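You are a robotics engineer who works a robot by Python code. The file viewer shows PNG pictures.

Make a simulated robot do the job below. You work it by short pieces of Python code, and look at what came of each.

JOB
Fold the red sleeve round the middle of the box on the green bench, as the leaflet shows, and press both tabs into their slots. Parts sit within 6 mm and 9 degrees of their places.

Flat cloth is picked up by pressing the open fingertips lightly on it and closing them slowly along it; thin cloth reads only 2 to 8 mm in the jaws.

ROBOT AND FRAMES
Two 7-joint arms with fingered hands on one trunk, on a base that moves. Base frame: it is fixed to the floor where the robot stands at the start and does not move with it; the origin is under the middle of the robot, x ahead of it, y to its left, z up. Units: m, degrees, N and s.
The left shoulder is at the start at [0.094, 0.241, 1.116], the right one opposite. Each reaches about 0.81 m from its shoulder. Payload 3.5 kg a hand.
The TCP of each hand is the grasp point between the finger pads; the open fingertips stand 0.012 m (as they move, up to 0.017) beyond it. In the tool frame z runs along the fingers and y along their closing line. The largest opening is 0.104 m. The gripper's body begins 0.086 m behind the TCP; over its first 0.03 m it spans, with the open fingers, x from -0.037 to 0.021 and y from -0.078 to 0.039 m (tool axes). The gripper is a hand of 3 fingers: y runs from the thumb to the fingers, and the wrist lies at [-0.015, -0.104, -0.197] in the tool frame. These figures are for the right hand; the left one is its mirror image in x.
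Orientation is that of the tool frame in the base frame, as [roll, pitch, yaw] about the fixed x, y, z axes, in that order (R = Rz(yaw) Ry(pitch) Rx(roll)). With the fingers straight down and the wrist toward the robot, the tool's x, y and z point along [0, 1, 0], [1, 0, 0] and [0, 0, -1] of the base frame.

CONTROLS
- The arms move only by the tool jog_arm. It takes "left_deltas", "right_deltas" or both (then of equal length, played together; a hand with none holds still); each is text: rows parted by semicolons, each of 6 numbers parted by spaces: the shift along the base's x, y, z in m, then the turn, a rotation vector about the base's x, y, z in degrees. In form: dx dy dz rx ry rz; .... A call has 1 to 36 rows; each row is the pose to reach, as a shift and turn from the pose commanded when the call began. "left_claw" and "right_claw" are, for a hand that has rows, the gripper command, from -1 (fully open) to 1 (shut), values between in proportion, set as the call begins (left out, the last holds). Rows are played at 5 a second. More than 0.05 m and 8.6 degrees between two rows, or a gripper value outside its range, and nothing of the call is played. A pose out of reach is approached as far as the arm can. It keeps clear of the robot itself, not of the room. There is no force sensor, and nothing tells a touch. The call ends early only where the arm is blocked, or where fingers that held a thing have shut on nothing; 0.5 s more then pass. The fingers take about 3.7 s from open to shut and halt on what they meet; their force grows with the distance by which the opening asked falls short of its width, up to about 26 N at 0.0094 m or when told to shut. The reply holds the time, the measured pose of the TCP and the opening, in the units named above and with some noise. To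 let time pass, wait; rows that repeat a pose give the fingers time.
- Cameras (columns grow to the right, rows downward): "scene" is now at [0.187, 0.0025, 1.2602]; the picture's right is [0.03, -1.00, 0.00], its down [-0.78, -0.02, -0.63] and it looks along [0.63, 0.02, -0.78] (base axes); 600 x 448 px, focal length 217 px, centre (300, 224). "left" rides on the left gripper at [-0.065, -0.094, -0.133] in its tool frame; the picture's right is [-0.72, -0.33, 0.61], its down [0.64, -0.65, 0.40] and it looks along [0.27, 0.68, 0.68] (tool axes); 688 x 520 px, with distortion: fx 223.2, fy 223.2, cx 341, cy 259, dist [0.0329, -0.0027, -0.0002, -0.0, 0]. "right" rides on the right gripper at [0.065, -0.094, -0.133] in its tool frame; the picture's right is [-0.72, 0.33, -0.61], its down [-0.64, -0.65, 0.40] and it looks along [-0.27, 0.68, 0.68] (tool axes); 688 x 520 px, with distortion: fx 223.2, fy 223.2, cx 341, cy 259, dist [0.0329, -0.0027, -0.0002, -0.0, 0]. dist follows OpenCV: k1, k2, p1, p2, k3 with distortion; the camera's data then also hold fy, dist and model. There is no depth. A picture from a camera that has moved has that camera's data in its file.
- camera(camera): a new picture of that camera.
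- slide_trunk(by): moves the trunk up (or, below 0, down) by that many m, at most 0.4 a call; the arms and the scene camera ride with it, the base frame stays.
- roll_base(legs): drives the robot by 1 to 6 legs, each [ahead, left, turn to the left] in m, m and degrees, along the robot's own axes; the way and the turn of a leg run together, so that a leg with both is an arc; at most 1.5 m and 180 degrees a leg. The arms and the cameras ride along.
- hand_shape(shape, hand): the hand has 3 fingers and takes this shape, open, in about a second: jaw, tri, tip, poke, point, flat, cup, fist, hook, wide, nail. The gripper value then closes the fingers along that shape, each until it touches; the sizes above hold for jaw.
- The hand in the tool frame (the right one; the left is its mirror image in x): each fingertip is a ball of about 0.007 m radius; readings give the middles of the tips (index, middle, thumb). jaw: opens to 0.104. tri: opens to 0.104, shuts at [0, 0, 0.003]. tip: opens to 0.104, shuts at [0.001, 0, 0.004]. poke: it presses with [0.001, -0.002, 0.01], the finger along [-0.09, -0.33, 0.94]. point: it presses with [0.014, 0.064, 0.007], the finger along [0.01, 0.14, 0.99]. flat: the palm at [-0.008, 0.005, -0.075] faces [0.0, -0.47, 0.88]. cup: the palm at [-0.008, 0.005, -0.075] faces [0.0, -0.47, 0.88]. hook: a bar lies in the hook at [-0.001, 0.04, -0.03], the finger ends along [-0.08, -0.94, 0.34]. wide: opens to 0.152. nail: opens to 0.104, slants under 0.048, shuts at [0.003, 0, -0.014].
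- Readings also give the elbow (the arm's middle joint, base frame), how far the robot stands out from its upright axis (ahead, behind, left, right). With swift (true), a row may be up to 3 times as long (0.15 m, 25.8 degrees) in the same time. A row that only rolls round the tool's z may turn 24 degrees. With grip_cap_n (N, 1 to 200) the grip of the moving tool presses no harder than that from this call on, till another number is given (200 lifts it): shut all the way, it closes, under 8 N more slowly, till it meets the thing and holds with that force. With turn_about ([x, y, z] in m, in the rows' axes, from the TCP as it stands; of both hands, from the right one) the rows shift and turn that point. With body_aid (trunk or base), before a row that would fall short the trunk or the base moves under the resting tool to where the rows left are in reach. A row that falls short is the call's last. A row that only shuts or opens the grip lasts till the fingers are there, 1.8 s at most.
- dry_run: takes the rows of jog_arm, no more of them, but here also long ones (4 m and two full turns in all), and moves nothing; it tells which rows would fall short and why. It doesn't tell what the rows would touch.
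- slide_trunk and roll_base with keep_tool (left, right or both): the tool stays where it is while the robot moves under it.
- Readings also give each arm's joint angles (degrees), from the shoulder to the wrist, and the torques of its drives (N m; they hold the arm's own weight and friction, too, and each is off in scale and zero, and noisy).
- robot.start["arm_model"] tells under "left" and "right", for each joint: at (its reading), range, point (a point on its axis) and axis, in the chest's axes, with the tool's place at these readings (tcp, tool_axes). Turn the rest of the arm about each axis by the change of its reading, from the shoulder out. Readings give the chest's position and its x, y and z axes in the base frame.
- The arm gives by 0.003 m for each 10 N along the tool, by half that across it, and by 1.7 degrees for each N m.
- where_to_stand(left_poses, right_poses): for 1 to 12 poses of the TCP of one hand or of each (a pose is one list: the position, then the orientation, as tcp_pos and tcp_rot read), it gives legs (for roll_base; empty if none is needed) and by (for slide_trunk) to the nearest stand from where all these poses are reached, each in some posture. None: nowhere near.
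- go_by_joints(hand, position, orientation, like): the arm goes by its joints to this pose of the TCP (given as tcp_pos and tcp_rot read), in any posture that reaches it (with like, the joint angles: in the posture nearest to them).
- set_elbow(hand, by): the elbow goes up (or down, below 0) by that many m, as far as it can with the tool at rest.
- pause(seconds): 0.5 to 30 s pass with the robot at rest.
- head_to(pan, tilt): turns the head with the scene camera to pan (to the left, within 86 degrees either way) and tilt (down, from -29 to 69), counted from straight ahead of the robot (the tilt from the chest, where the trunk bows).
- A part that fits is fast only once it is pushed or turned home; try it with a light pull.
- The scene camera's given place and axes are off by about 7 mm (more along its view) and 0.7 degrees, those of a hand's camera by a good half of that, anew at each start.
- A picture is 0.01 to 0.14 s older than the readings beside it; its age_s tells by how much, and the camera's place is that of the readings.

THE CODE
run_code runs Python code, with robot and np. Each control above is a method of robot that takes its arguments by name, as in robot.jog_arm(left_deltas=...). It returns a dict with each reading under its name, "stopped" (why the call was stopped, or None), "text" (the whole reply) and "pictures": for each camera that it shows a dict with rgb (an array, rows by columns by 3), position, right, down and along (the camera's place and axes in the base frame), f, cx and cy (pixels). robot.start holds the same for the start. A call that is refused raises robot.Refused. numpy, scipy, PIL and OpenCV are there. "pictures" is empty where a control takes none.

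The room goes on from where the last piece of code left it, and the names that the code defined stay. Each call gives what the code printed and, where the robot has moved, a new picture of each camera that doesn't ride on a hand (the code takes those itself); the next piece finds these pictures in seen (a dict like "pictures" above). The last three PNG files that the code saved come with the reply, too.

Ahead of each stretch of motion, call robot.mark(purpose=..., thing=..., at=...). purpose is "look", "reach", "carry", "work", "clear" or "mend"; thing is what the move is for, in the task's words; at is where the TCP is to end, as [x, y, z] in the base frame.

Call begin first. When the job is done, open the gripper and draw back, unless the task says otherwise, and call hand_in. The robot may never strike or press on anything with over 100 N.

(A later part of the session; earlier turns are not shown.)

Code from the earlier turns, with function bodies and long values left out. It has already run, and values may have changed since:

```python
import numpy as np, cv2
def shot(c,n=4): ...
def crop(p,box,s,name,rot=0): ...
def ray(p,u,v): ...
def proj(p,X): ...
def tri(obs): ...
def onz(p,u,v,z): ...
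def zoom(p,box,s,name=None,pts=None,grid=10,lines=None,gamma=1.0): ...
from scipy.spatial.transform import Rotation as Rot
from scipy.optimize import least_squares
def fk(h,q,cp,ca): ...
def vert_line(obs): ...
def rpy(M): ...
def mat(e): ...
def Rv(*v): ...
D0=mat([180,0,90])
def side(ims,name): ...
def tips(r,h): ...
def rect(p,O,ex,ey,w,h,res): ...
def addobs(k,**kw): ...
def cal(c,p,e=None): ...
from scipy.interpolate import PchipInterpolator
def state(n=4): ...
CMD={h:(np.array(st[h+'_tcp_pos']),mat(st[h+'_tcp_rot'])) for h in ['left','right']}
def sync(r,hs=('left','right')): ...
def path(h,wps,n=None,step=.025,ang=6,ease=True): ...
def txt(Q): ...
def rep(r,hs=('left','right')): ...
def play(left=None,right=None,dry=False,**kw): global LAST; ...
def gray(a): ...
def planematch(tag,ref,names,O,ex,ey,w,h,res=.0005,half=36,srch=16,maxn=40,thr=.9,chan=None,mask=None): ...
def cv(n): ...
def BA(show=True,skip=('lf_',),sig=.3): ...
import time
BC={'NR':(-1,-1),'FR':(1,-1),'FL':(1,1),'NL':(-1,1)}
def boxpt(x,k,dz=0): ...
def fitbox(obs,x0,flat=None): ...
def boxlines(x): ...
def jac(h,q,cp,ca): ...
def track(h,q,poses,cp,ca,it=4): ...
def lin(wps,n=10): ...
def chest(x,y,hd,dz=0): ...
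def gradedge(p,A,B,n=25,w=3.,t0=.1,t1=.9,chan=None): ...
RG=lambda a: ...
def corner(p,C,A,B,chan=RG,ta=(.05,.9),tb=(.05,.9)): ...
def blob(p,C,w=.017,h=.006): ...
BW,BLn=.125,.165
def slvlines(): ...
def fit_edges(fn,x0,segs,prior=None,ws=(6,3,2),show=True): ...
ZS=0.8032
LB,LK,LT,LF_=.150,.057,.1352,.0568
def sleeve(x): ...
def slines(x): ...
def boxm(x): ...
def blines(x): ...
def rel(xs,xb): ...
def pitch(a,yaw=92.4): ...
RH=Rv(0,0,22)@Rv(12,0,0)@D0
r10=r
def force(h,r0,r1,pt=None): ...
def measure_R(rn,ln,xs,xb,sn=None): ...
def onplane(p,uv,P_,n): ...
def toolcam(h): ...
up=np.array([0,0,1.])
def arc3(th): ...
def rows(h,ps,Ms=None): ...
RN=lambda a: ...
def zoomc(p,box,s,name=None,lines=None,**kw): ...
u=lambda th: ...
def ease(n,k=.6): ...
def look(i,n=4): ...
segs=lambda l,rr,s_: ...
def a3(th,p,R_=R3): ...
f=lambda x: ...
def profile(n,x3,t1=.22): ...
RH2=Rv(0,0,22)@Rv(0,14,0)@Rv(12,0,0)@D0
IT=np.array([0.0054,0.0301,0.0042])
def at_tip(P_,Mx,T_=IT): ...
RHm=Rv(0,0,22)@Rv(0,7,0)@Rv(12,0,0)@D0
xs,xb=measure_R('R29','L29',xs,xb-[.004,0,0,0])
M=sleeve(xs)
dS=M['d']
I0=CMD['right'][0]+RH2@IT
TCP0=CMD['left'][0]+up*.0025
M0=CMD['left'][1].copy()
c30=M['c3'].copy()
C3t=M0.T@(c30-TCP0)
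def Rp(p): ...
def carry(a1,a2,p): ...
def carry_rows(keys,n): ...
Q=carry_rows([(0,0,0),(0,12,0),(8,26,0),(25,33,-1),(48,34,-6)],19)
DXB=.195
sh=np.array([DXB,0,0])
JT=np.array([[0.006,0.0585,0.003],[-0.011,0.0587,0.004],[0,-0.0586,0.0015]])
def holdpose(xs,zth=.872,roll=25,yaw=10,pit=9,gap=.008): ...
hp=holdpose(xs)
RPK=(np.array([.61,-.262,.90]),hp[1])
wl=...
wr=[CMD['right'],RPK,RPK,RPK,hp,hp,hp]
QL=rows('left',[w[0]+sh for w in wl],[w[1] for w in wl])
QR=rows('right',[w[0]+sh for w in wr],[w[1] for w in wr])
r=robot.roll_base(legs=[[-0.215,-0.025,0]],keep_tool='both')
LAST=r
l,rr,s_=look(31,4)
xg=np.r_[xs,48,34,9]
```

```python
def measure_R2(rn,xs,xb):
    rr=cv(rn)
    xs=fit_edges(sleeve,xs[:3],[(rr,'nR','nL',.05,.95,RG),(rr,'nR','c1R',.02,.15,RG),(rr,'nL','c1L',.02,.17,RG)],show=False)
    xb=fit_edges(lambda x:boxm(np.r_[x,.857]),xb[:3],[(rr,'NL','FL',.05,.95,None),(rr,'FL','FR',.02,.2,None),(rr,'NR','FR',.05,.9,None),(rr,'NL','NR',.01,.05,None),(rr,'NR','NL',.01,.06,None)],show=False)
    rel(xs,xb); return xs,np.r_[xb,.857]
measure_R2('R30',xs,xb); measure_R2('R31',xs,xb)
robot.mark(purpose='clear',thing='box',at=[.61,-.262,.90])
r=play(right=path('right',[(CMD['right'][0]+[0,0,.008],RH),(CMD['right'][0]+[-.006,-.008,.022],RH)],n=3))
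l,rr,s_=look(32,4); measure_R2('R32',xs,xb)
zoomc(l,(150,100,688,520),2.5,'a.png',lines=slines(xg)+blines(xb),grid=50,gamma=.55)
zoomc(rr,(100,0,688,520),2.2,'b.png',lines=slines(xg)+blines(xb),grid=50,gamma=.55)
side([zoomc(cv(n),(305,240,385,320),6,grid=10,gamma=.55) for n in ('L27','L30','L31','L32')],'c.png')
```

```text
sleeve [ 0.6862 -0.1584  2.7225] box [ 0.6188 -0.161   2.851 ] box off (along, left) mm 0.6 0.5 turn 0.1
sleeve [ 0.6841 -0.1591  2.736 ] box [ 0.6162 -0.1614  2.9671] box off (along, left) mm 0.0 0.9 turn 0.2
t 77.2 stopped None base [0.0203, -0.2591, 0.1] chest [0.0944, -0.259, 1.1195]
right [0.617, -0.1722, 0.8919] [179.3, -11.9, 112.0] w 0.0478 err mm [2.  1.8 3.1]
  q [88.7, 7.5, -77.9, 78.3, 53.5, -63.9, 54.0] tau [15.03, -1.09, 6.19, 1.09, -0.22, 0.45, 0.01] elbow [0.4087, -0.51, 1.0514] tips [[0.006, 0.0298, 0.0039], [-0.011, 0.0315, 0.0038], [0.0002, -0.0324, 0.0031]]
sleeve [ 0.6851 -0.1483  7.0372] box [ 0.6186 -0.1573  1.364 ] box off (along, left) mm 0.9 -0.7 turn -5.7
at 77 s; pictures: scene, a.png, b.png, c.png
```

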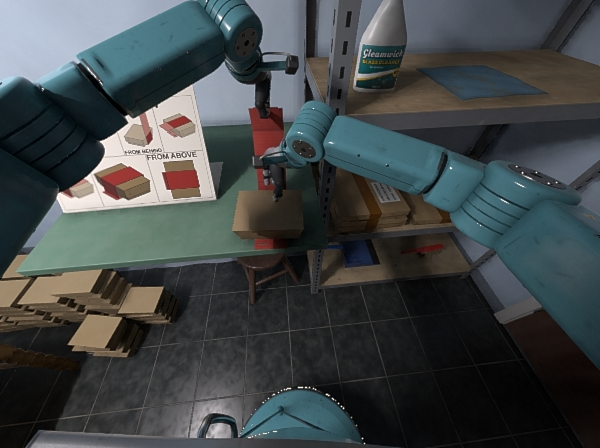

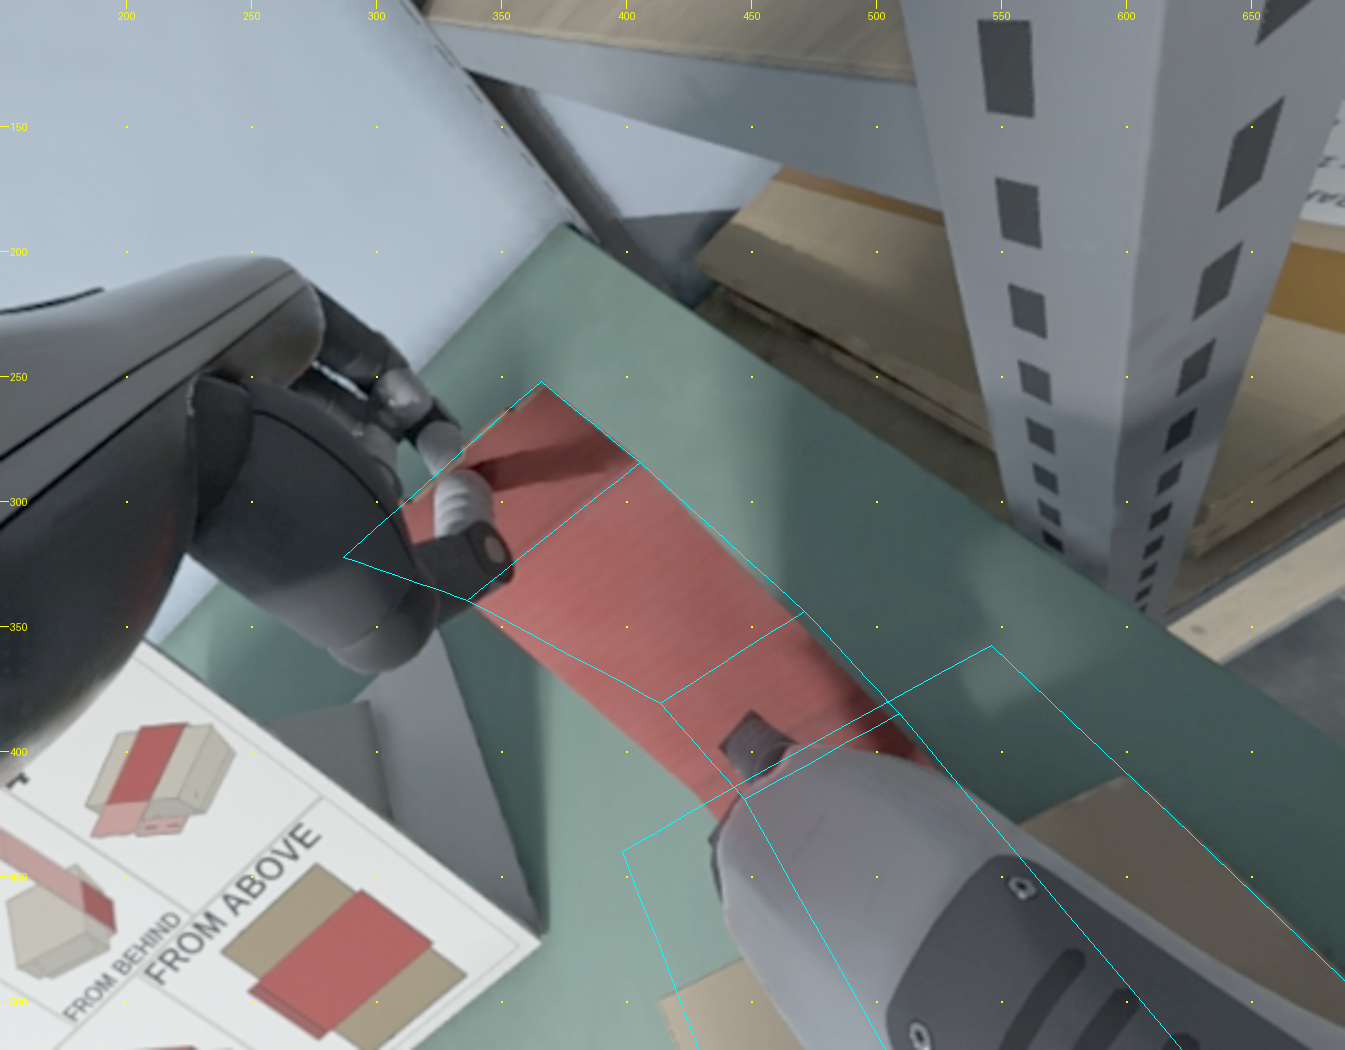

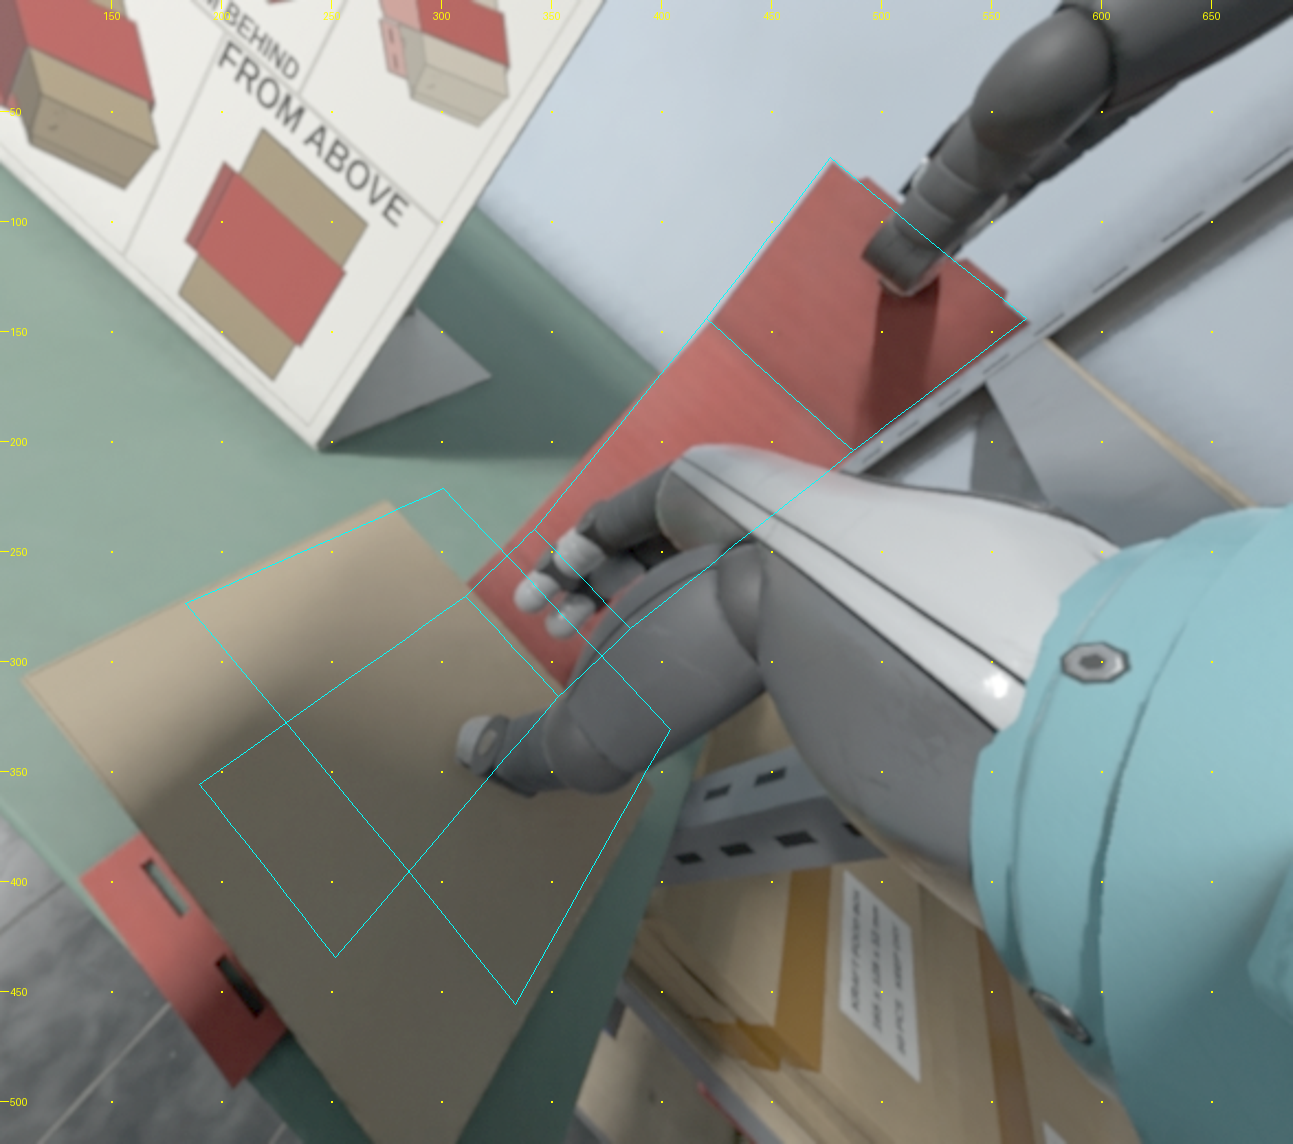

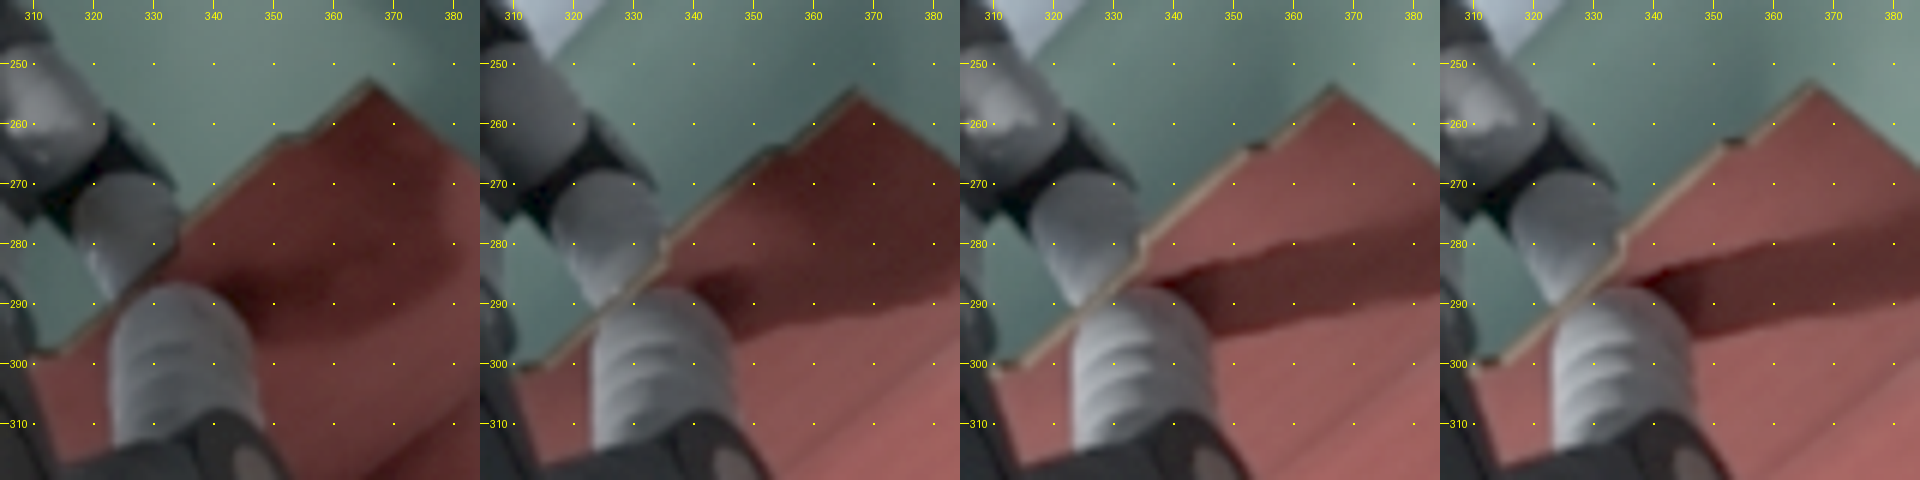

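```python
def full(x):
    # lip x,y, yaw, tilt, a1,a2,a3, box along, box left, box turn
    a=np.radians(x[2]); d=np.array([np.cos(a),np.sin(a),0]); e=np.array([-d[1],d[0],0]); n=np.array([x[0],x[1],ZS])
    an=np.radians(np.cumsum(x[3:7])); U=[np.cos(t)*d+np.sin(t)*up for t in an]; N=np.cross(U[0],e)
    C={'n':n,'s':n+.0142*U[0],'c1':n+LB*U[0]}; C['c2']=C['c1']+LK*U[1]; C['c3']=C['c2']+LT*U[2]; C['f']=C['c3']+LF_*U[3]
    Mm=dict(C)
    for k,v in C.items(): Mm[k+'L']=v+.04*e; Mm[k+'R']=v-.04*e
    t=np.radians(x[9]); bx=np.cos(t)*U[0]+np.sin(t)*e; by=np.cross(N,bx); bc=C['c1']+(x[7]/1000-.068)*U[0]+x[8]/1000*e+.0538*N
    for k,(i,j) in BC.items(): Mm[k]=bc+i*BW/2*bx+j*BLn/2*by
    Mm.update(d=d,e=e,bc=bc,N=N,U=U); return Mm
def flines(x):
    Mm=full(x); return [[Mm[k] for k in ['nL','c1L','c2L','c3L','fL','fR','c3R','c2R','c1R','nR','nL']]]+[[Mm[k+'L'],Mm[k+'R']] for k in ['c2','c3']]+[[Mm[k] for k in ['NR','FR','FL','NL','NR']]]
def fitpts(obs,x0,prior):
    s=least_squares(lambda x:np.concatenate([proj(p,full(x)[k])-uv for p,k,uv in obs]+[prior(x)]),x0,x_scale='jac'); print(s.fun.round(1)); return s.x
z=lambda a,b:(100+a/2.2-.5,b/2.2-.5); zl=lambda a,b:(150+a/2.5-.5,100+b/2.5-.5)
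xf=fitpts([(rr,'NL',z(20,680)),(rr,'FL',z(387,501)),(rr,'FR',z(652,792)),(rr,'nL',z(80,878)),(rr,'nR',z(234,1088)),(rr,'fL',z(833,160)),(rr,'fR',z(1030,322)),(l,'FL',zl(659,1001)),(l,'FR',zl(1124,776)),(l,'c2L',zl(698,795)),(l,'c3R',zl(638,466))],[.5,-.168,3,10,40,20,20,0,0,0],lambda x:np.zeros(0))
print(xf)
xf=fit_edges(full,xf,[(rr,'nR','nL',.05,.95,RG),(rr,'nR','c1R',.02,.1,RG),(rr,'nL','c1L',.02,.1,RG),(rr,'NL','FL',.05,.95,None),(rr,'FL','FR',.02,.5,None),(rr,'NR','FR',.3,.9,None),(rr,'NL','NR',.02,.8,None),(rr,'c2L','c3L',.1,.9,RG),(rr,'c3L','fL',.1,.9,RG),(rr,'c3R','fR',.1,.9,RG),(l,'c2L','c3L',.1,.9,RG),(l,'c2R','c3R',.1,.9,RG),(l,'FR','NR',.05,.4,None),(l,'FR','FL',.02,.2,None),(s_,'nL','nR',.1,.9,RG),(s_,'NL','FL',.05,.95,None),(s_,'NR','FR',.05,.95,None)],ws=(3,2,2))
print(xf,{k:full(xf)[k] for k in ['c1','c2','c3','bc']},tips(LAST,'right'))
print('bench edge',onz(rr,*z(0,800),.802),onz(rr,*z(310,1140),.802))
zoomc(rr,(60,0,688,520),2.2,'b.png',lines=flines(xf),grid=50,gamma=.55)
zoomc(s_,(200,80,340,280),6,'a.png',lines=flines(xf),grid=20,gamma=.6)
```

```text
[ 0.8 -0.9 -1.5  0.6 -1.2 -3.5 -0.7  0.1  0.  -0.  -0.6 -0.9 -0.5 -1.2  2.1 -0.   1.8 -0.5  0.6 -0.7  1.3 -1.9]
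[ 0.4991 -0.1699  3.4915  4.1165 44.5811 16.5945 26.4393  1.5752  1.4786  0.2438]
res [('nRnL', 0.1, 0.2), ('nRc1R', -0.5, 0.2), ('nLc1L', 0.5, 0.1), ('NLFL', -0.2, 0.6), ('FLFR', -0.1, 0.4), ('NRFR', -0.5, 0.4), ('NLNR', -0.1, 0.9), ('c2Lc3L', -0.4, 0.3), ('c3LfL', -0.2, 0.2), ('c3RfR', -0.0, 0.4), ('c2Lc3L', -0.0, 0.2), ('c2Rc3R', 1.7, 0.1), ('FRNR', -1.4, 0.3), ('FRFL', -0.1, 0.2), ('nLnR', 0.4, 0.1), ('NLFL', 0.0, 0.3), ('NRFR', -0.2, 0.2)]
[ 0.4988 -0.1703  3.3388  5.5922 45.438  13.2052 27.1892  3.0699  0.6961  0.9973] {'c1': array([ 0.6478, -0.1616,  0.8178]), 'c2': array([ 0.6836, -0.1595,  0.8621]), 'c3': array([ 0.7423, -0.1561,  0.9839]), 'bc': array([ 0.5781, -0.165 ,  0.865 ])} [[ 0.6422 -0.1549  0.8897]
 [ 0.65   -0.1697  0.8863]
 [ 0.5867 -0.1835  0.8885]]
bench edge [ 0.4914 -0.094   0.802 ] [ 0.5093 -0.2371  0.802 ]
at 77 s; pictures: b.png, a.png
```

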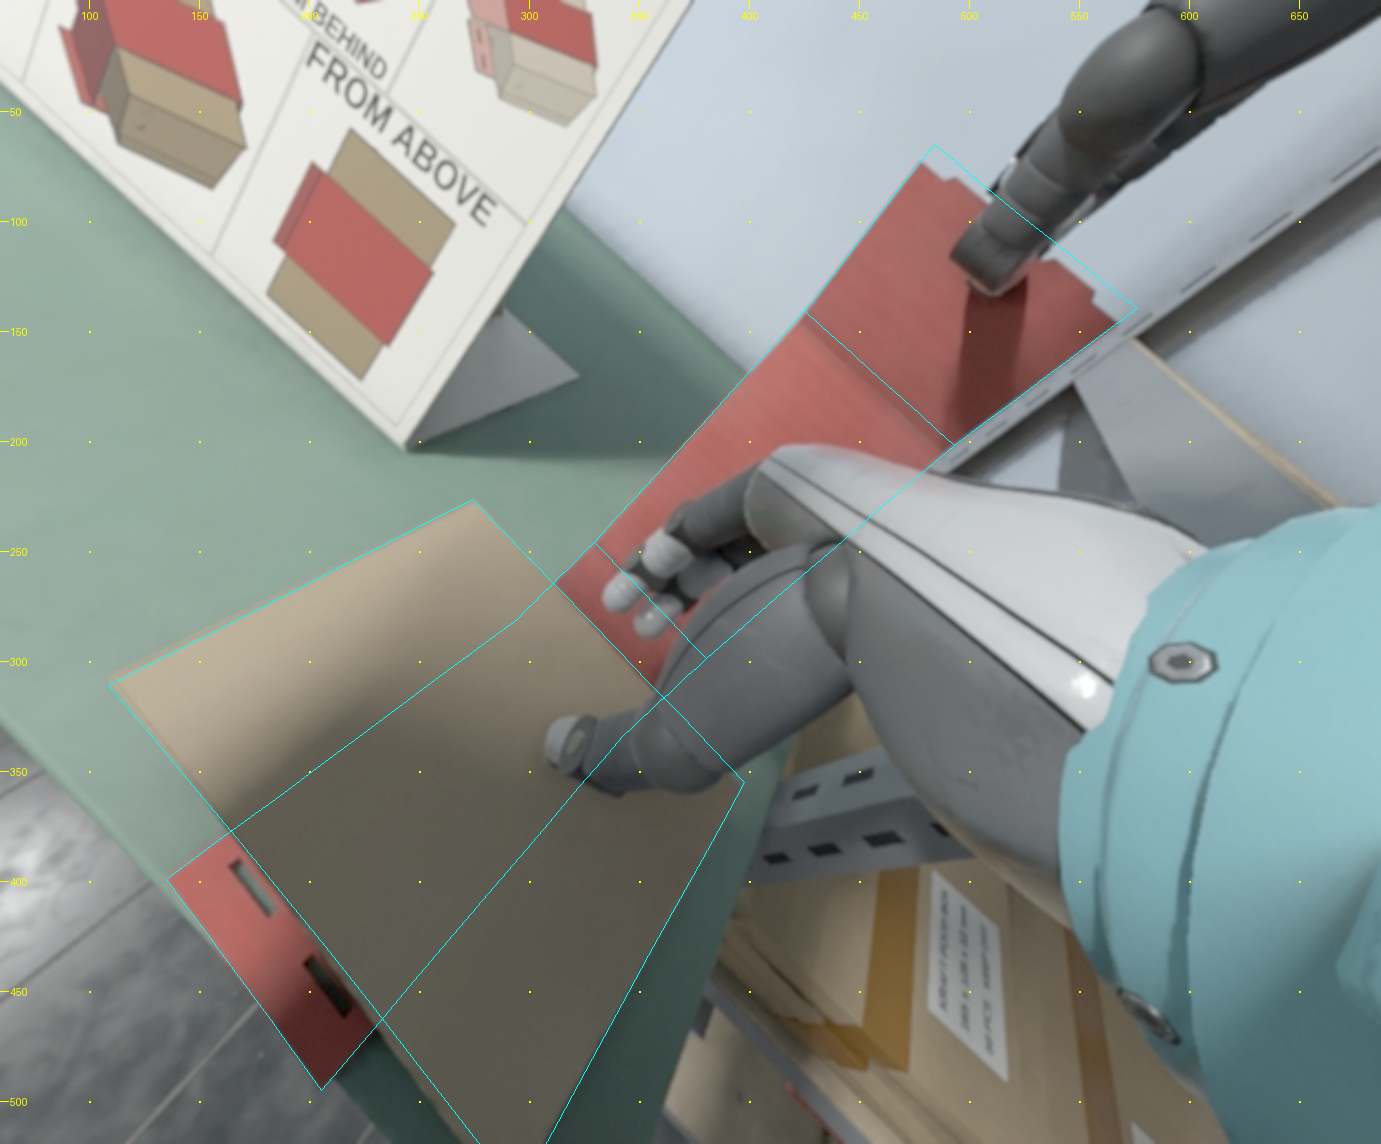

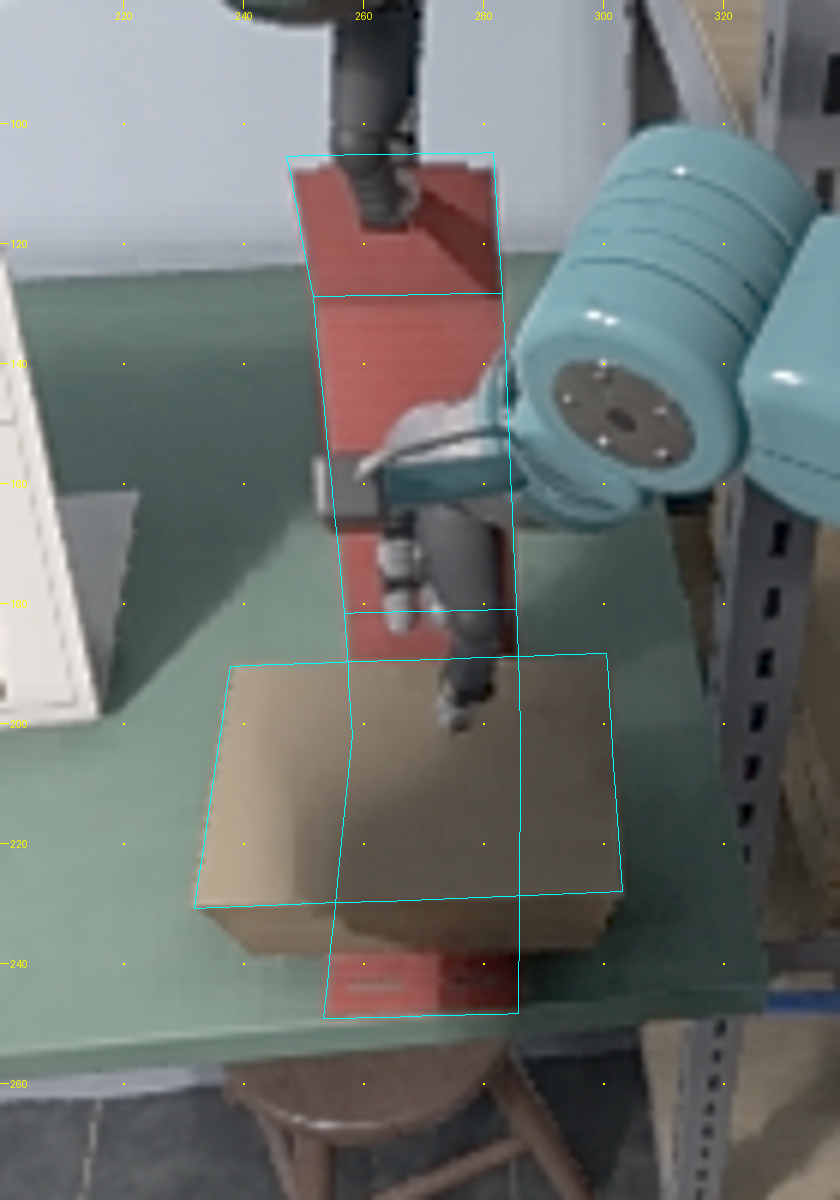

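```python
from scipy.optimize import minimize
import math
def chain(q,c3):
    tt,tb,be=q; c2=(c3[0]-LT*math.cos(tt),c3[1]-LT*math.sin(tt)); c1=(c2[0]-LK*math.cos(tb),c2[1]-LK*math.sin(tb)); n=(c1[0]-LB*math.cos(be),c1[1]-LB*math.sin(be))
    return c2,c1,n
def simstep(S_,c3,tf,P_):
    k,W,mu,yl,rho,fr=P_; q0=S_['q']; KP=3000.; N=list(S_['N']); a0=S_['a']; rest=S_['rest']; x1,xn=S_['x']
    def E(q):
        c2,c1,n=chain(q,c3); a=(q[1]-q[2],q[0]-q[1],tf-q[0]); e=0
        for i in range(3):
            d=abs(a[i]-rest[i]); e+=k*(.5*d*d if d<yl else yl*(d-.5*yl))+k*fr*math.sqrt((a[i]-a0[i])**2+1e-6)
        e+=20*max(0,a[0]-1.65)**2
        e+=W*(c1[1]-.068*math.sin(q[2])+.026*math.cos(q[2]))+.05*c2[1]
        e+=.5*KP*(min(0,c1[1])**2+min(0,n[1])**2)+mu*(N[0]*math.sqrt((c1[0]-x1)**2+1e-9)+N[1]*math.sqrt((n[0]-xn)**2+1e-9))
        return e*1e3
    q=q0
    for it in range(4):
        q=minimize(E,q,method='BFGS').x; c2,c1,n=chain(q,c3); N=[.5*N[0]+.5*KP*max(0,-c1[1]),.5*N[1]+.5*KP*max(0,-n[1])]
    a=np.array((q[1]-q[2],q[0]-q[1],tf-q[0])); rest=np.maximum(np.clip(rest,a-yl,a+yl),rho*a) if rho else np.clip(rest,a-yl,a+yl)
    return dict(q=q,N=N,a=a,rest=rest,x=(c1[0],n[0]))
rd=np.radians
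c3n=(.742,.1765); res=[]
t0=time.time()
for name,yl,rho,fr in [('ep35',35,0,2),('ep50',50,0,2),('set.3',200,.3,2),('set.55',200,.55,2),('fr15',200,0,15),('el',200,0,2)]:
  for k in (.01,.03,.1):
    for mu in (.4,.9):
        P_=(k,.5,mu,rd(yl),rho,rd(fr)); a=rd([48,34,9]); rest=rho*rd([48,34,98]) if rho else np.clip(np.clip(0,rd([48,34,98])-rd(yl),9),a-rd(yl),a+rd(yl))
        q=rd([82,48,0]); c2,c1,n=chain(q,c3n); S_=dict(q=q,N=[.2,.3],a=a,rest=rest,x=(c1[0],n[0]))
        for i in range(3): S_=simstep(S_,c3n,rd(91),P_)
        print(name,k,mu,np.degrees(S_['a']).round(0),np.degrees(S_['q'][2]).round(1),round(S_['x'][1],3)); res.append((name,P_,S_))
print(time.time()-t0)
```

```text
ep35 0.01 0.4 [49. 33.  9.] -0.0 0.535
ep35 0.01 0.9 [49. 33.  9.] -0.0 0.535
ep35 0.03 0.4 [51. 27. 13.] 0.0 0.528
ep35 0.03 0.9 [49. 33.  9.] -0.0 0.535
ep35 0.1 0.4 [30. 12. 37.] 11.4 0.473
ep35 0.1 0.9 [43. 19. 25.] 4.3 0.499
ep50 0.01 0.4 [49. 33.  9.] 0.0 0.535
ep50 0.01 0.9 [49. 33.  9.] 0.0 0.535
ep50 0.03 0.4 [46. 25. 18.] 2.1 0.513
ep50 0.03 0.9 [49. 33.  9.] 0.0 0.535
ep50 0.1 0.4 [17. 13. 44.] 17.5 0.46
ep50 0.1 0.9 [28. 20. 33.] 10.2 0.479
set.3 0.01 0.4 [49. 33.  9.] 0.0 0.535
set.3 0.01 0.9 [49. 33.  9.] 0.0 0.535
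set.3 0.03 0.4 [49. 33.  9.] 0.0 0.535
set.3 0.03 0.9 [49. 33.  9.] 0.0 0.535
set.3 0.1 0.4 [34. 25. 25.] 6.2 0.494
set.3 0.1 0.9 [48. 33. 10.] 0.3 0.533
set.55 0.01 0.4 [49. 33.  9.] -0.0 0.535
set.55 0.01 0.9 [49. 33.  9.] -0.0 0.535
set.55 0.03 0.4 [49. 33. 10.] 0.0 0.534
set.55 0.03 0.9 [49. 33.  9.] -0.0 0.535
set.55 0.1 0.4 [33. 18. 32.] 8.6 0.482
set.55 0.1 0.9 [41. 22. 23.] 4.3 0.501
fr15 0.01 0.4 [48. 34.  9.] 0.1 0.535
fr15 0.01 0.9 [48. 34.  9.] 0.1 0.535
fr15 0.03 0.4 [48. 34.  9.] 0.1 0.535
fr15 0.03 0.9 [48. 34.  9.] 0.1 0.535
fr15 0.1 0.4 [48. 34.  9.] 0.2 0.535
fr15 0.1 0.9 [48. 34.  9.] 0.2 0.535
el 0.01 0.4 [49. 33.  9.] 0.0 0.535
el 0.01 0.9 [49. 33.  9.] 0.0 0.535
el 0.03 0.4 [48. 34.  9.] 0.1 0.535
el 0.03 0.9 [48. 34.  9.] 0.1 0.535
el 0.1 0.4 [38. 34. 16.] 3.3 0.514
el 0.1 0.9 [45. 37.  8.] 0.7 0.535
4.081668138504028
at 77 s; pictures: none, as the robot has not moved
```

```python
ENS=[]
for name,yl,rho,fr in [('ep33',33,0,2),('ep40',40,0,2),('set.55',200,.55,2)]:
  for mu in (.5,.9):
    best=None
    for k in np.geomspace(.035,.16,9):
        P_=(k,.5,mu,rd(yl),rho,rd(fr)); a=rd([48,34,9]); rest=rho*rd([48,34,98]) if rho else np.clip(np.clip(0,rd([48,34,98])-rd(yl),9),a-rd(yl),a+rd(yl))
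        q=rd([82,48,0]); c2,c1,n=chain(q,c3n); S_=dict(q=q,N=[.2,.3],a=a,rest=rest,x=(c1[0],n[0]))
        for i in range(3): S_=simstep(S_,c3n,rd(91),P_)
        e=abs(S_['x'][1]-.499)
        if best is None or e<best[0]: best=(e,name,P_,S_)
    ENS.append(best[1:]); print(name,mu,round(best[2][0],3),np.degrees(best[3]['a']).round(0),np.degrees(best[3]['q'][2]).round(1),round(best[3]['x'][1],3))
def simpath(keys,ens=ENS,n=5):
    keys=np.array(keys,float)
    for name,P_,S_ in ens:
        out=[]
        for A,B in zip(keys[:-1],keys[1:]):
            for t in np.arange(1,n+1)/n:
                w=A+(B-A)*t; S_=simstep(S_,w[:2],rd(w[2]),P_)
            out.append('%d/%d/%d b%.0f x%.0f'%(*np.degrees(S_['a']),np.degrees(S_['q'][2]),S_['x'][1]*1000))
        print(name,P_[2],' | '.join(out))
simpath([(.742,.1765,91),(.73,.165,120),(.69,.16,145),(.63,.15,165),(.58,.12,170),(.555,.081,170)])
print()
simpath([(.742,.1765,91),(.72,.172,125),(.67,.17,150),(.61,.155,168),(.57,.125,170),(.55,.081,170)])
```

```text
ep33 0.5 0.062 [43. 18. 25.] 4.3 0.499
ep33 0.9 0.109 [43. 19. 25.] 4.2 0.499
ep40 0.5 0.051 [40. 19. 27.] 5.6 0.493
ep40 0.9 0.09 [38. 20. 27.] 6.0 0.492
set.55 0.5 0.062 [42. 22. 23.] 4.1 0.501
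set.55 0.9 0.109 [39. 22. 25.] 5.2 0.496
ep33 0.5 38/35/46 b-0 x497 | 26/67/51 b-0 x497 | 33/85/46 b-0 x497 | 43/99/26 b0 x497 | 48/114/6 b-0 x497
ep33 0.9 37/36/45 b-0 x499 | 26/67/50 b-0 x499 | 34/84/45 b-0 x499 | 45/98/26 b0 x499 | 50/113/5 b-0 x499
ep40 0.5 41/28/49 b0 x492 | 26/65/53 b-0 x492 | 30/85/48 b-0 x492 | 39/102/28 b-0 x492 | 42/119/8 b-0 x491
ep40 0.9 41/28/49 b0 x492 | 26/64/53 b-0 x492 | 31/85/48 b-0 x492 | 39/102/28 b-0 x492 | 42/118/8 b-0 x492
set.55 0.5 37/37/45 b-0 x500 | 26/67/50 b-0 x499 | 34/84/45 b-0 x499 | 45/98/26 b-0 x499 | 51/112/5 b-0 x499
set.55 0.9 39/33/47 b-0 x496 | 26/66/52 b-0 x496 | 33/84/46 b-0 x496 | 42/100/27 b-0 x496 | 47/115/7 b-0 x496

ep33 0.5 45/29/49 b0 x497 | 39/59/51 b0 x497 | 48/75/44 b0 x497 | 54/89/25 b0 x497 | 53/110/5 b-0 x497
ep33 0.9 45/31/48 b-0 x499 | 40/59/50 b0 x499 | 49/74/43 b0 x499 | 56/88/25 b0 x499 | 56/109/4 b-0 x499
ep40 0.5 44/28/51 b1 x492 | 39/57/53 b0 x492 | 45/76/46 b0 x491 | 50/92/27 b0 x491 | 47/115/6 b-0 x491
ep40 0.9 43/29/51 b1 x492 | 39/57/53 b0 x492 | 45/76/45 b0 x492 | 50/92/26 b0 x492 | 48/115/6 b-0 x491
set.55 0.5 45/31/48 b0 x499 | 40/59/50 b-0 x499 | 49/74/43 b-0 x499 | 56/88/25 b-0 x499 | 56/109/4 b-0 x499
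set.55 0.9 44/31/49 b0 x496 | 39/58/51 b-0 x496 | 47/75/44 b-0 x496 | 53/90/25 b-0 x496 | 52/111/5 b-0 x496
at 77 s; pictures: none, as the robot has not moved
```

```python
def key(lip,a1,a2,a3): return (lip+LB+LK*np.cos(rd(a1))+LT*np.cos(rd(a1+a2)),LK*np.sin(rd(a1))+LT*np.sin(rd(a1+a2)),a1+a2+a3)
K1=[(.742,.1765,91),(.755,.168,108),key(.528,50,18,50)]
print(K1)
simpath(K1+[key(.528,*a) for a in [(68,28,45),(82,42,38),(87,62,21),(88,82,0)]])
print()
simpath(K1+[key(.528,*a) for a in [(62,33,45),(75,48,40),(83,66,21),(88,82,0)]])
```

```text
[(0.742, 0.1765, 91), (0.755, 0.168, 108), (np.float64(0.765285705181964), np.float64(0.1690197903952114), 118)]
ep33 0.5 38/18/46 b4 x499 | 33/17/60 b7 x501 | 58/27/53 b1 x501 | 63/56/42 b0 x501 | 62/83/24 b0 x501 | 60/106/3 b-0 x501
ep33 0.9 38/19/46 b4 x499 | 31/18/60 b7 x499 | 56/29/53 b2 x499 | 62/56/43 b0 x499 | 61/84/24 b0 x499 | 59/107/3 b-0 x499
ep40 0.5 34/18/48 b6 x493 | 28/17/63 b9 x494 | 53/30/54 b2 x494 | 59/58/44 b0 x494 | 57/87/25 b0 x494 | 53/111/4 b-0 x494
ep40 0.9 33/19/49 b6 x492 | 26/17/64 b10 x492 | 50/33/54 b3 x492 | 57/59/44 b0 x492 | 55/88/26 b0 x492 | 51/113/5 b-0 x492
set.55 0.5 37/21/45 b4 x501 | 34/21/56 b5 x508 | 54/34/49 b2 x508 | 66/54/41 b0 x506 | 67/79/23 b-0 x506 | 66/101/2 b-0 x506
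set.55 0.9 34/21/47 b5 x496 | 31/21/58 b7 x502 | 51/36/50 b2 x502 | 63/55/42 b0 x502 | 63/82/24 b-0 x502 | 62/104/3 b-0 x502

ep33 0.5 38/18/46 b4 x499 | 33/17/60 b7 x501 | 56/27/54 b1 x501 | 57/59/45 b0 x501 | 59/85/24 b0 x501 | 60/106/3 b-0 x501
ep33 0.9 38/19/46 b4 x499 | 31/18/60 b7 x499 | 53/30/54 b1 x499 | 57/59/46 b0 x499 | 57/86/25 b0 x499 | 59/107/3 b-0 x499
ep40 0.5 34/18/48 b6 x493 | 28/17/63 b9 x494 | 51/30/56 b2 x494 | 54/60/47 b0 x494 | 53/89/26 b0 x494 | 53/111/4 b-0 x494
ep40 0.9 33/19/49 b6 x492 | 26/17/64 b10 x492 | 47/33/56 b3 x492 | 53/61/48 b0 x492 | 51/91/27 b0 x492 | 51/113/5 b-0 x492
set.55 0.5 37/21/45 b4 x501 | 34/21/56 b5 x508 | 53/34/50 b1 x508 | 61/57/44 b0 x508 | 64/81/23 b-0 x508 | 67/100/1 b-0 x508
set.55 0.9 34/21/47 b5 x496 | 31/21/58 b7 x502 | 49/35/52 b2 x502 | 58/58/45 b0 x502 | 60/85/24 b-0 x502 | 62/104/3 b-0 x502
at 77 s; pictures: none, as the robot has not moved
```

```python
for ks in ([(52,24,42),(68,32,45),(80,45,38),(86,63,21),(88,82,0)],[(48,30,42),(60,42,45),(72,55,38),(82,68,20),(88,80,2)]):
    print(np.array([key(.499,*a) for a in ks]).round(3).tolist())
    simpath([(.742,.1765,91)]+[key(.499,*a) for a in ks]); print()
```

```text
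[[0.717, 0.176, 118.0], [0.647, 0.186, 145.0], [0.581, 0.167, 163.0], [0.537, 0.126, 170.0], [0.518, 0.08, 170.0]]
ep33 0.5 48/26/42 b1 x495 | 66/31/46 b0 x495 | 76/47/38 b0 x495 | 82/66/21 b-0 x495 | 84/85/0 b-0 x495
ep33 0.9 48/27/41 b1 x499 | 66/34/44 b0 x499 | 80/44/38 b0 x499 | 86/62/21 b-0 x499 | 88/81/0 b-0 x499
ep40 0.5 44/26/44 b2 x490 | 65/31/48 b0 x489 | 72/50/39 b0 x489 | 76/71/21 b-0 x489 | 78/91/0 b-0 x489
ep40 0.9 44/28/43 b2 x492 | 63/34/46 b0 x492 | 74/49/39 b0 x492 | 79/69/21 b-0 x491 | 80/88/0 b-0 x491
set.55 0.5 46/29/41 b1 x497 | 61/37/45 b1 x494 | 74/49/38 b0 x492 | 79/69/21 b-0 x492 | 81/88/0 b-0 x492
set.55 0.9 44/29/42 b2 x494 | 58/40/44 b1 x494 | 75/49/38 b0 x494 | 81/67/21 b0 x494 | 82/86/0 b-0 x494

[[0.715, 0.175, 120.0], [0.649, 0.182, 147.0], [0.585, 0.162, 165.0], [0.54, 0.124, 170.0], [0.519, 0.085, 170.0]]
ep33 0.5 49/26/44 b0 x495 | 58/41/46 b0 x495 | 69/57/38 b0 x495 | 78/71/20 b-0 x495 | 84/83/2 b-0 x495
ep33 0.9 47/30/41 b0 x499 | 59/41/44 b0 x499 | 72/54/38 b0 x499 | 82/67/20 b-0 x499 | 88/79/2 b-0 x499
ep40 0.5 45/27/45 b1 x490 | 57/41/48 b0 x489 | 65/59/39 b0 x489 | 73/75/21 b-0 x489 | 78/89/2 b-0 x489
ep40 0.9 44/29/44 b1 x492 | 57/41/47 b0 x492 | 66/58/39 b0 x492 | 75/73/20 b-0 x492 | 80/86/2 b-0 x491
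set.55 0.5 47/29/42 b0 x497 | 58/43/45 b0 x497 | 70/56/38 b0 x497 | 79/69/20 b-0 x497 | 85/82/2 b-0 x497
set.55 0.9 45/30/43 b1 x494 | 57/43/46 b0 x494 | 68/57/38 b0 x494 | 77/72/20 b-0 x494 | 83/84/2 b-0 x494
at 77 s; pictures: none, as the robot has not moved
```

```python
c3ref=sleeve(np.r_[xs,48,34,0])['c3']
def kpose(k):
    Mx=Rp(85-k[2])@M0; c=c3ref+dS*(k[0]-c3ref[0])/dS[0]; c[2]=ZS+k[1]; return c-Mx@C3t,Mx
def krows(keys,n):
    keys=np.array(keys,float); s=np.r_[0,np.cumsum(np.linalg.norm(np.diff(keys[:,:2],axis=0),axis=1)+np.abs(np.diff(keys[:,2]))*.003)]
    K=PchipInterpolator(s,keys)(ease(n)*s[-1]); w=[kpose(k) for k in K]; return rows('left',[q[0] for q in w],[q[1] for q in w])
k0=(c3ref[0],c3ref[2]-ZS,91); print(kpose(k0)[0],CMD['left'][0])
k1=key(.5,50,30,42)
QL=np.vstack([np.zeros((4,6)),krows([k0,(.737,.171,104),k1],10)])
hp=holdpose(xs,roll=28)
QR=path('right',[([.606,-.20,.903],Rot.from_rotvec(.25*Rot.from_matrix(hp[1]@RH.T).as_rotvec()).as_matrix()@RH),([.585,-.29,.91],hp[1])],n=8); QR=np.vstack([QR]+[QR[-1:]]*6)
play(left=QL,right=QR,dry=True)
robot.mark(purpose='work',thing='red sleeve',at=kpose(k1)[0].tolist())
r=play(left=QL,right=QR,right_claw=-1)
l,rr,s_=look(33,4); xf=np.array([.499,-.17,3.4,0,50,30,42,1.5,1,.3])
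zoomc(l,(100,60,688,520),2.3,'a.png',lines=flines(xf),grid=50,gamma=.55)
zoomc(rr,(0,0,688,520),2,'b.png',lines=flines(xf),grid=50,gamma=.55)
zoomc(s_,(200,80,340,280),6,'c.png',lines=flines(xf),grid=20,gamma=.6)
```

```text
[ 0.7401 -0.1549  1.0116] [ 0.7401 -0.1549  1.0116]
every row is in reach
left fingertips at the last pose, as now bent (base frame): [[0.689, -0.163, 1.023], [0.654, -0.151, 1.053], [0.677, -0.162, 1.016]]
right fingertips at the last pose, as now bent (base frame): [[0.614, -0.275, 0.907], [0.617, -0.29, 0.899], [0.555, -0.295, 0.914]]
t 80.3 stopped None base [0.0203, -0.2591, 0.1] chest [0.0942, -0.259, 1.12]
left [0.6912, -0.1572, 1.0069] [143.2, -0.7, 92.4] w 0.0002 err mm [-0.4  0.4  0.5]
  q [95.5, 30.4, -84.8, 105.8, 12.4, -79.2, 82.6] tau [12.91, -0.06, 8.4, 0.3, -1.11, 0.08, 0.05] elbow [0.3892, 0.1092, 1.087] tips [[-0.0038, 0.0076, -0.0133], [0.0093, -0.0026, -0.0594], [-0.0028, -0.0052, -0.0157]]
right [0.5856, -0.2895, 0.9134] [-170.4, -27.4, 98.6] w 0.1014 err mm [0.6 0.5 3.4]
  q [82.8, 31.1, -67.9, 96.8, 67.9, -66.0, 59.4] tau [13.87, -0.27, 6.26, 1.2, -0.16, 0.56, 0.03] elbow [0.3739, -0.6328, 1.0381] tips [[0.0065, 0.0586, 0.0029], [-0.0103, 0.0585, 0.0046], [0.001, -0.0598, 0.0005]]
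at 80 s; pictures: scene, a.png, b.png, c.png
```

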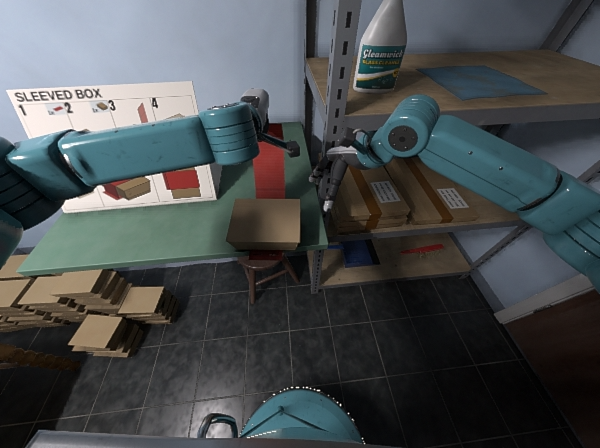

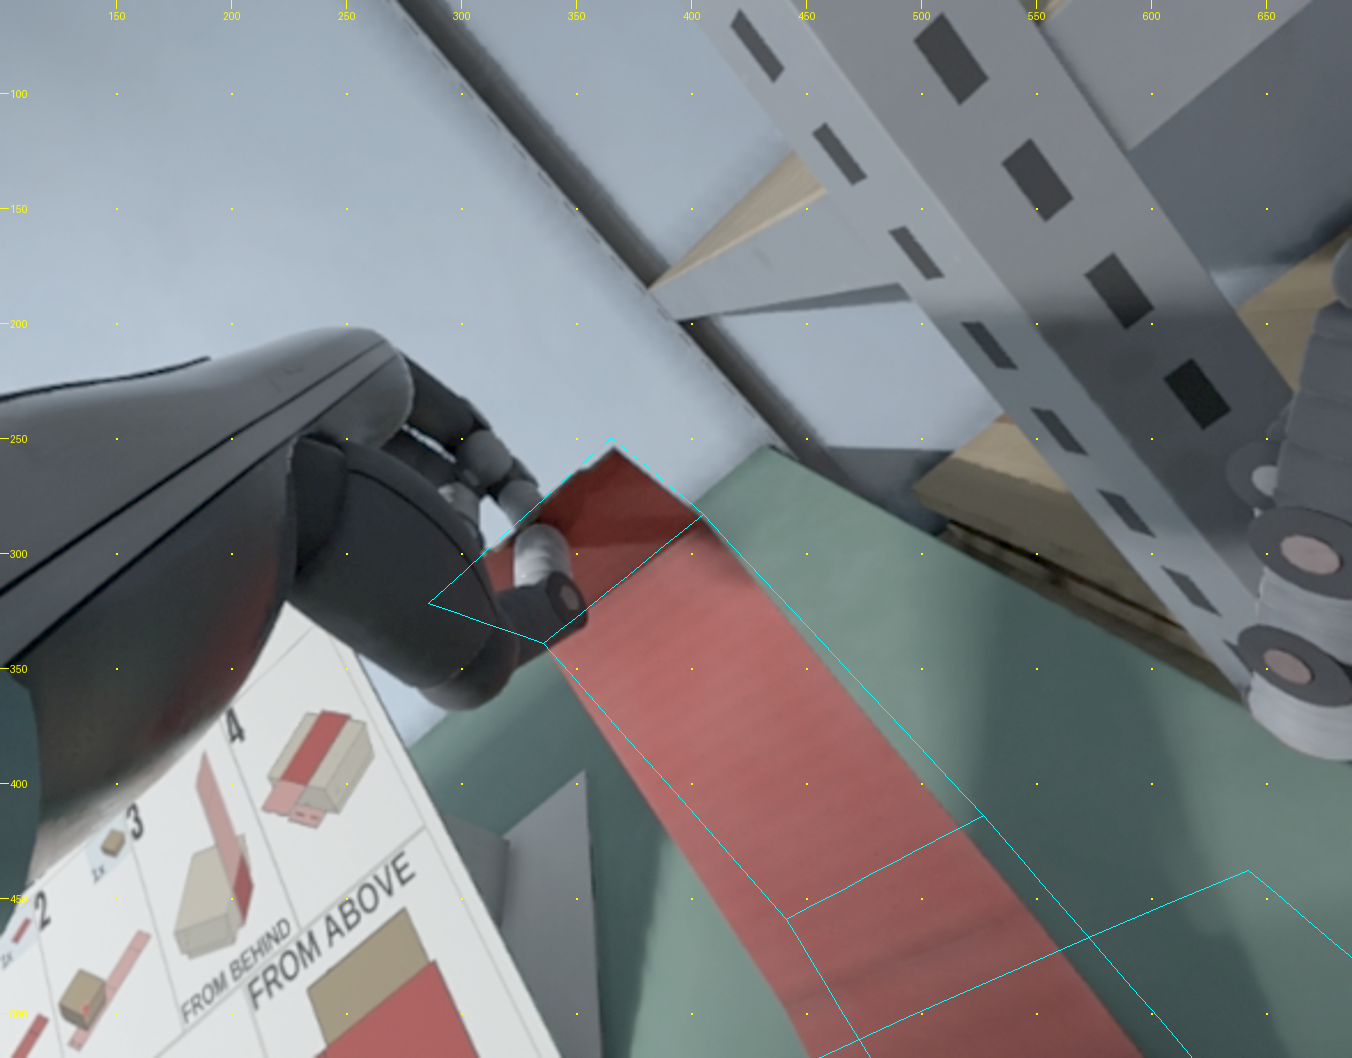

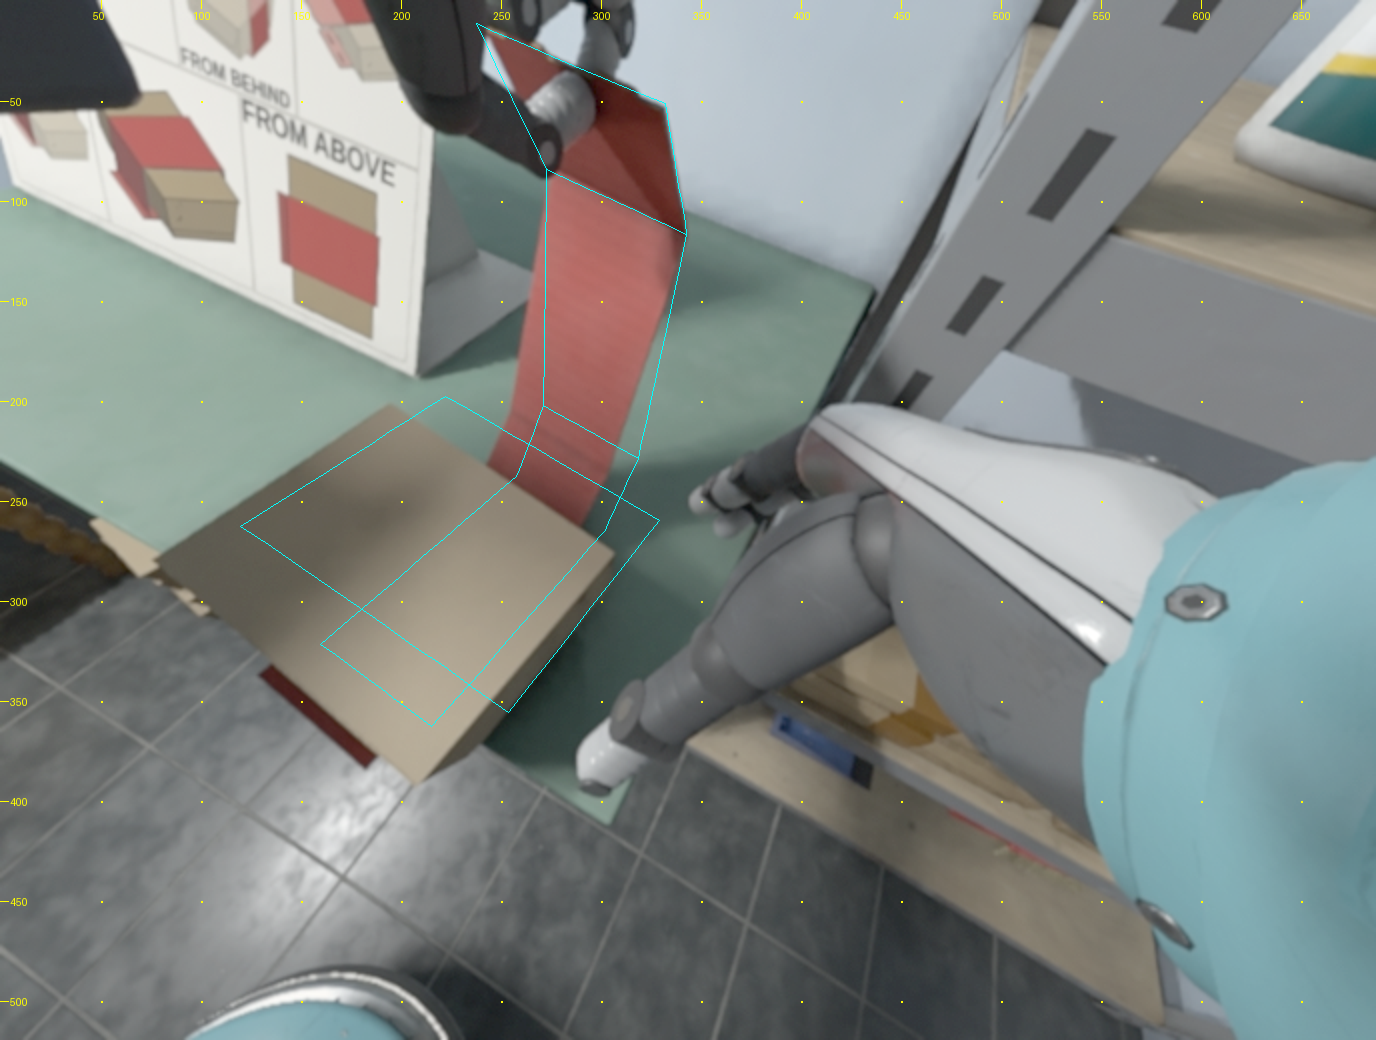

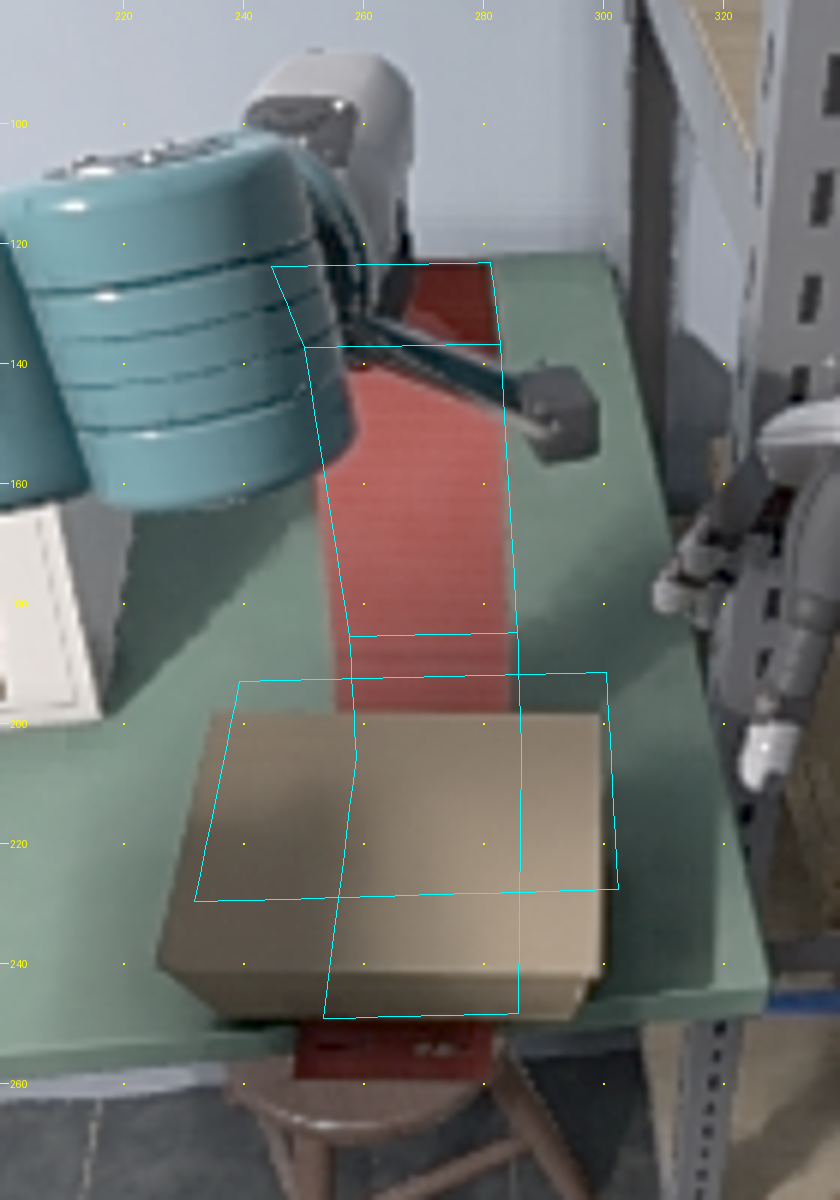

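```python
l,rr,s_=look(34,4)
zoom(rr,(0,0,688,520),2,'a.png',grid=50,gamma=.7)
zoom(l,(0,0,688,520),2,'b.png',grid=50,gamma=.7)
zoom(s_,(150,80,400,300),5,'c.png',grid=20,gamma=.7)
```

```text
at 80 s; pictures: a.png, b.png, c.png
```

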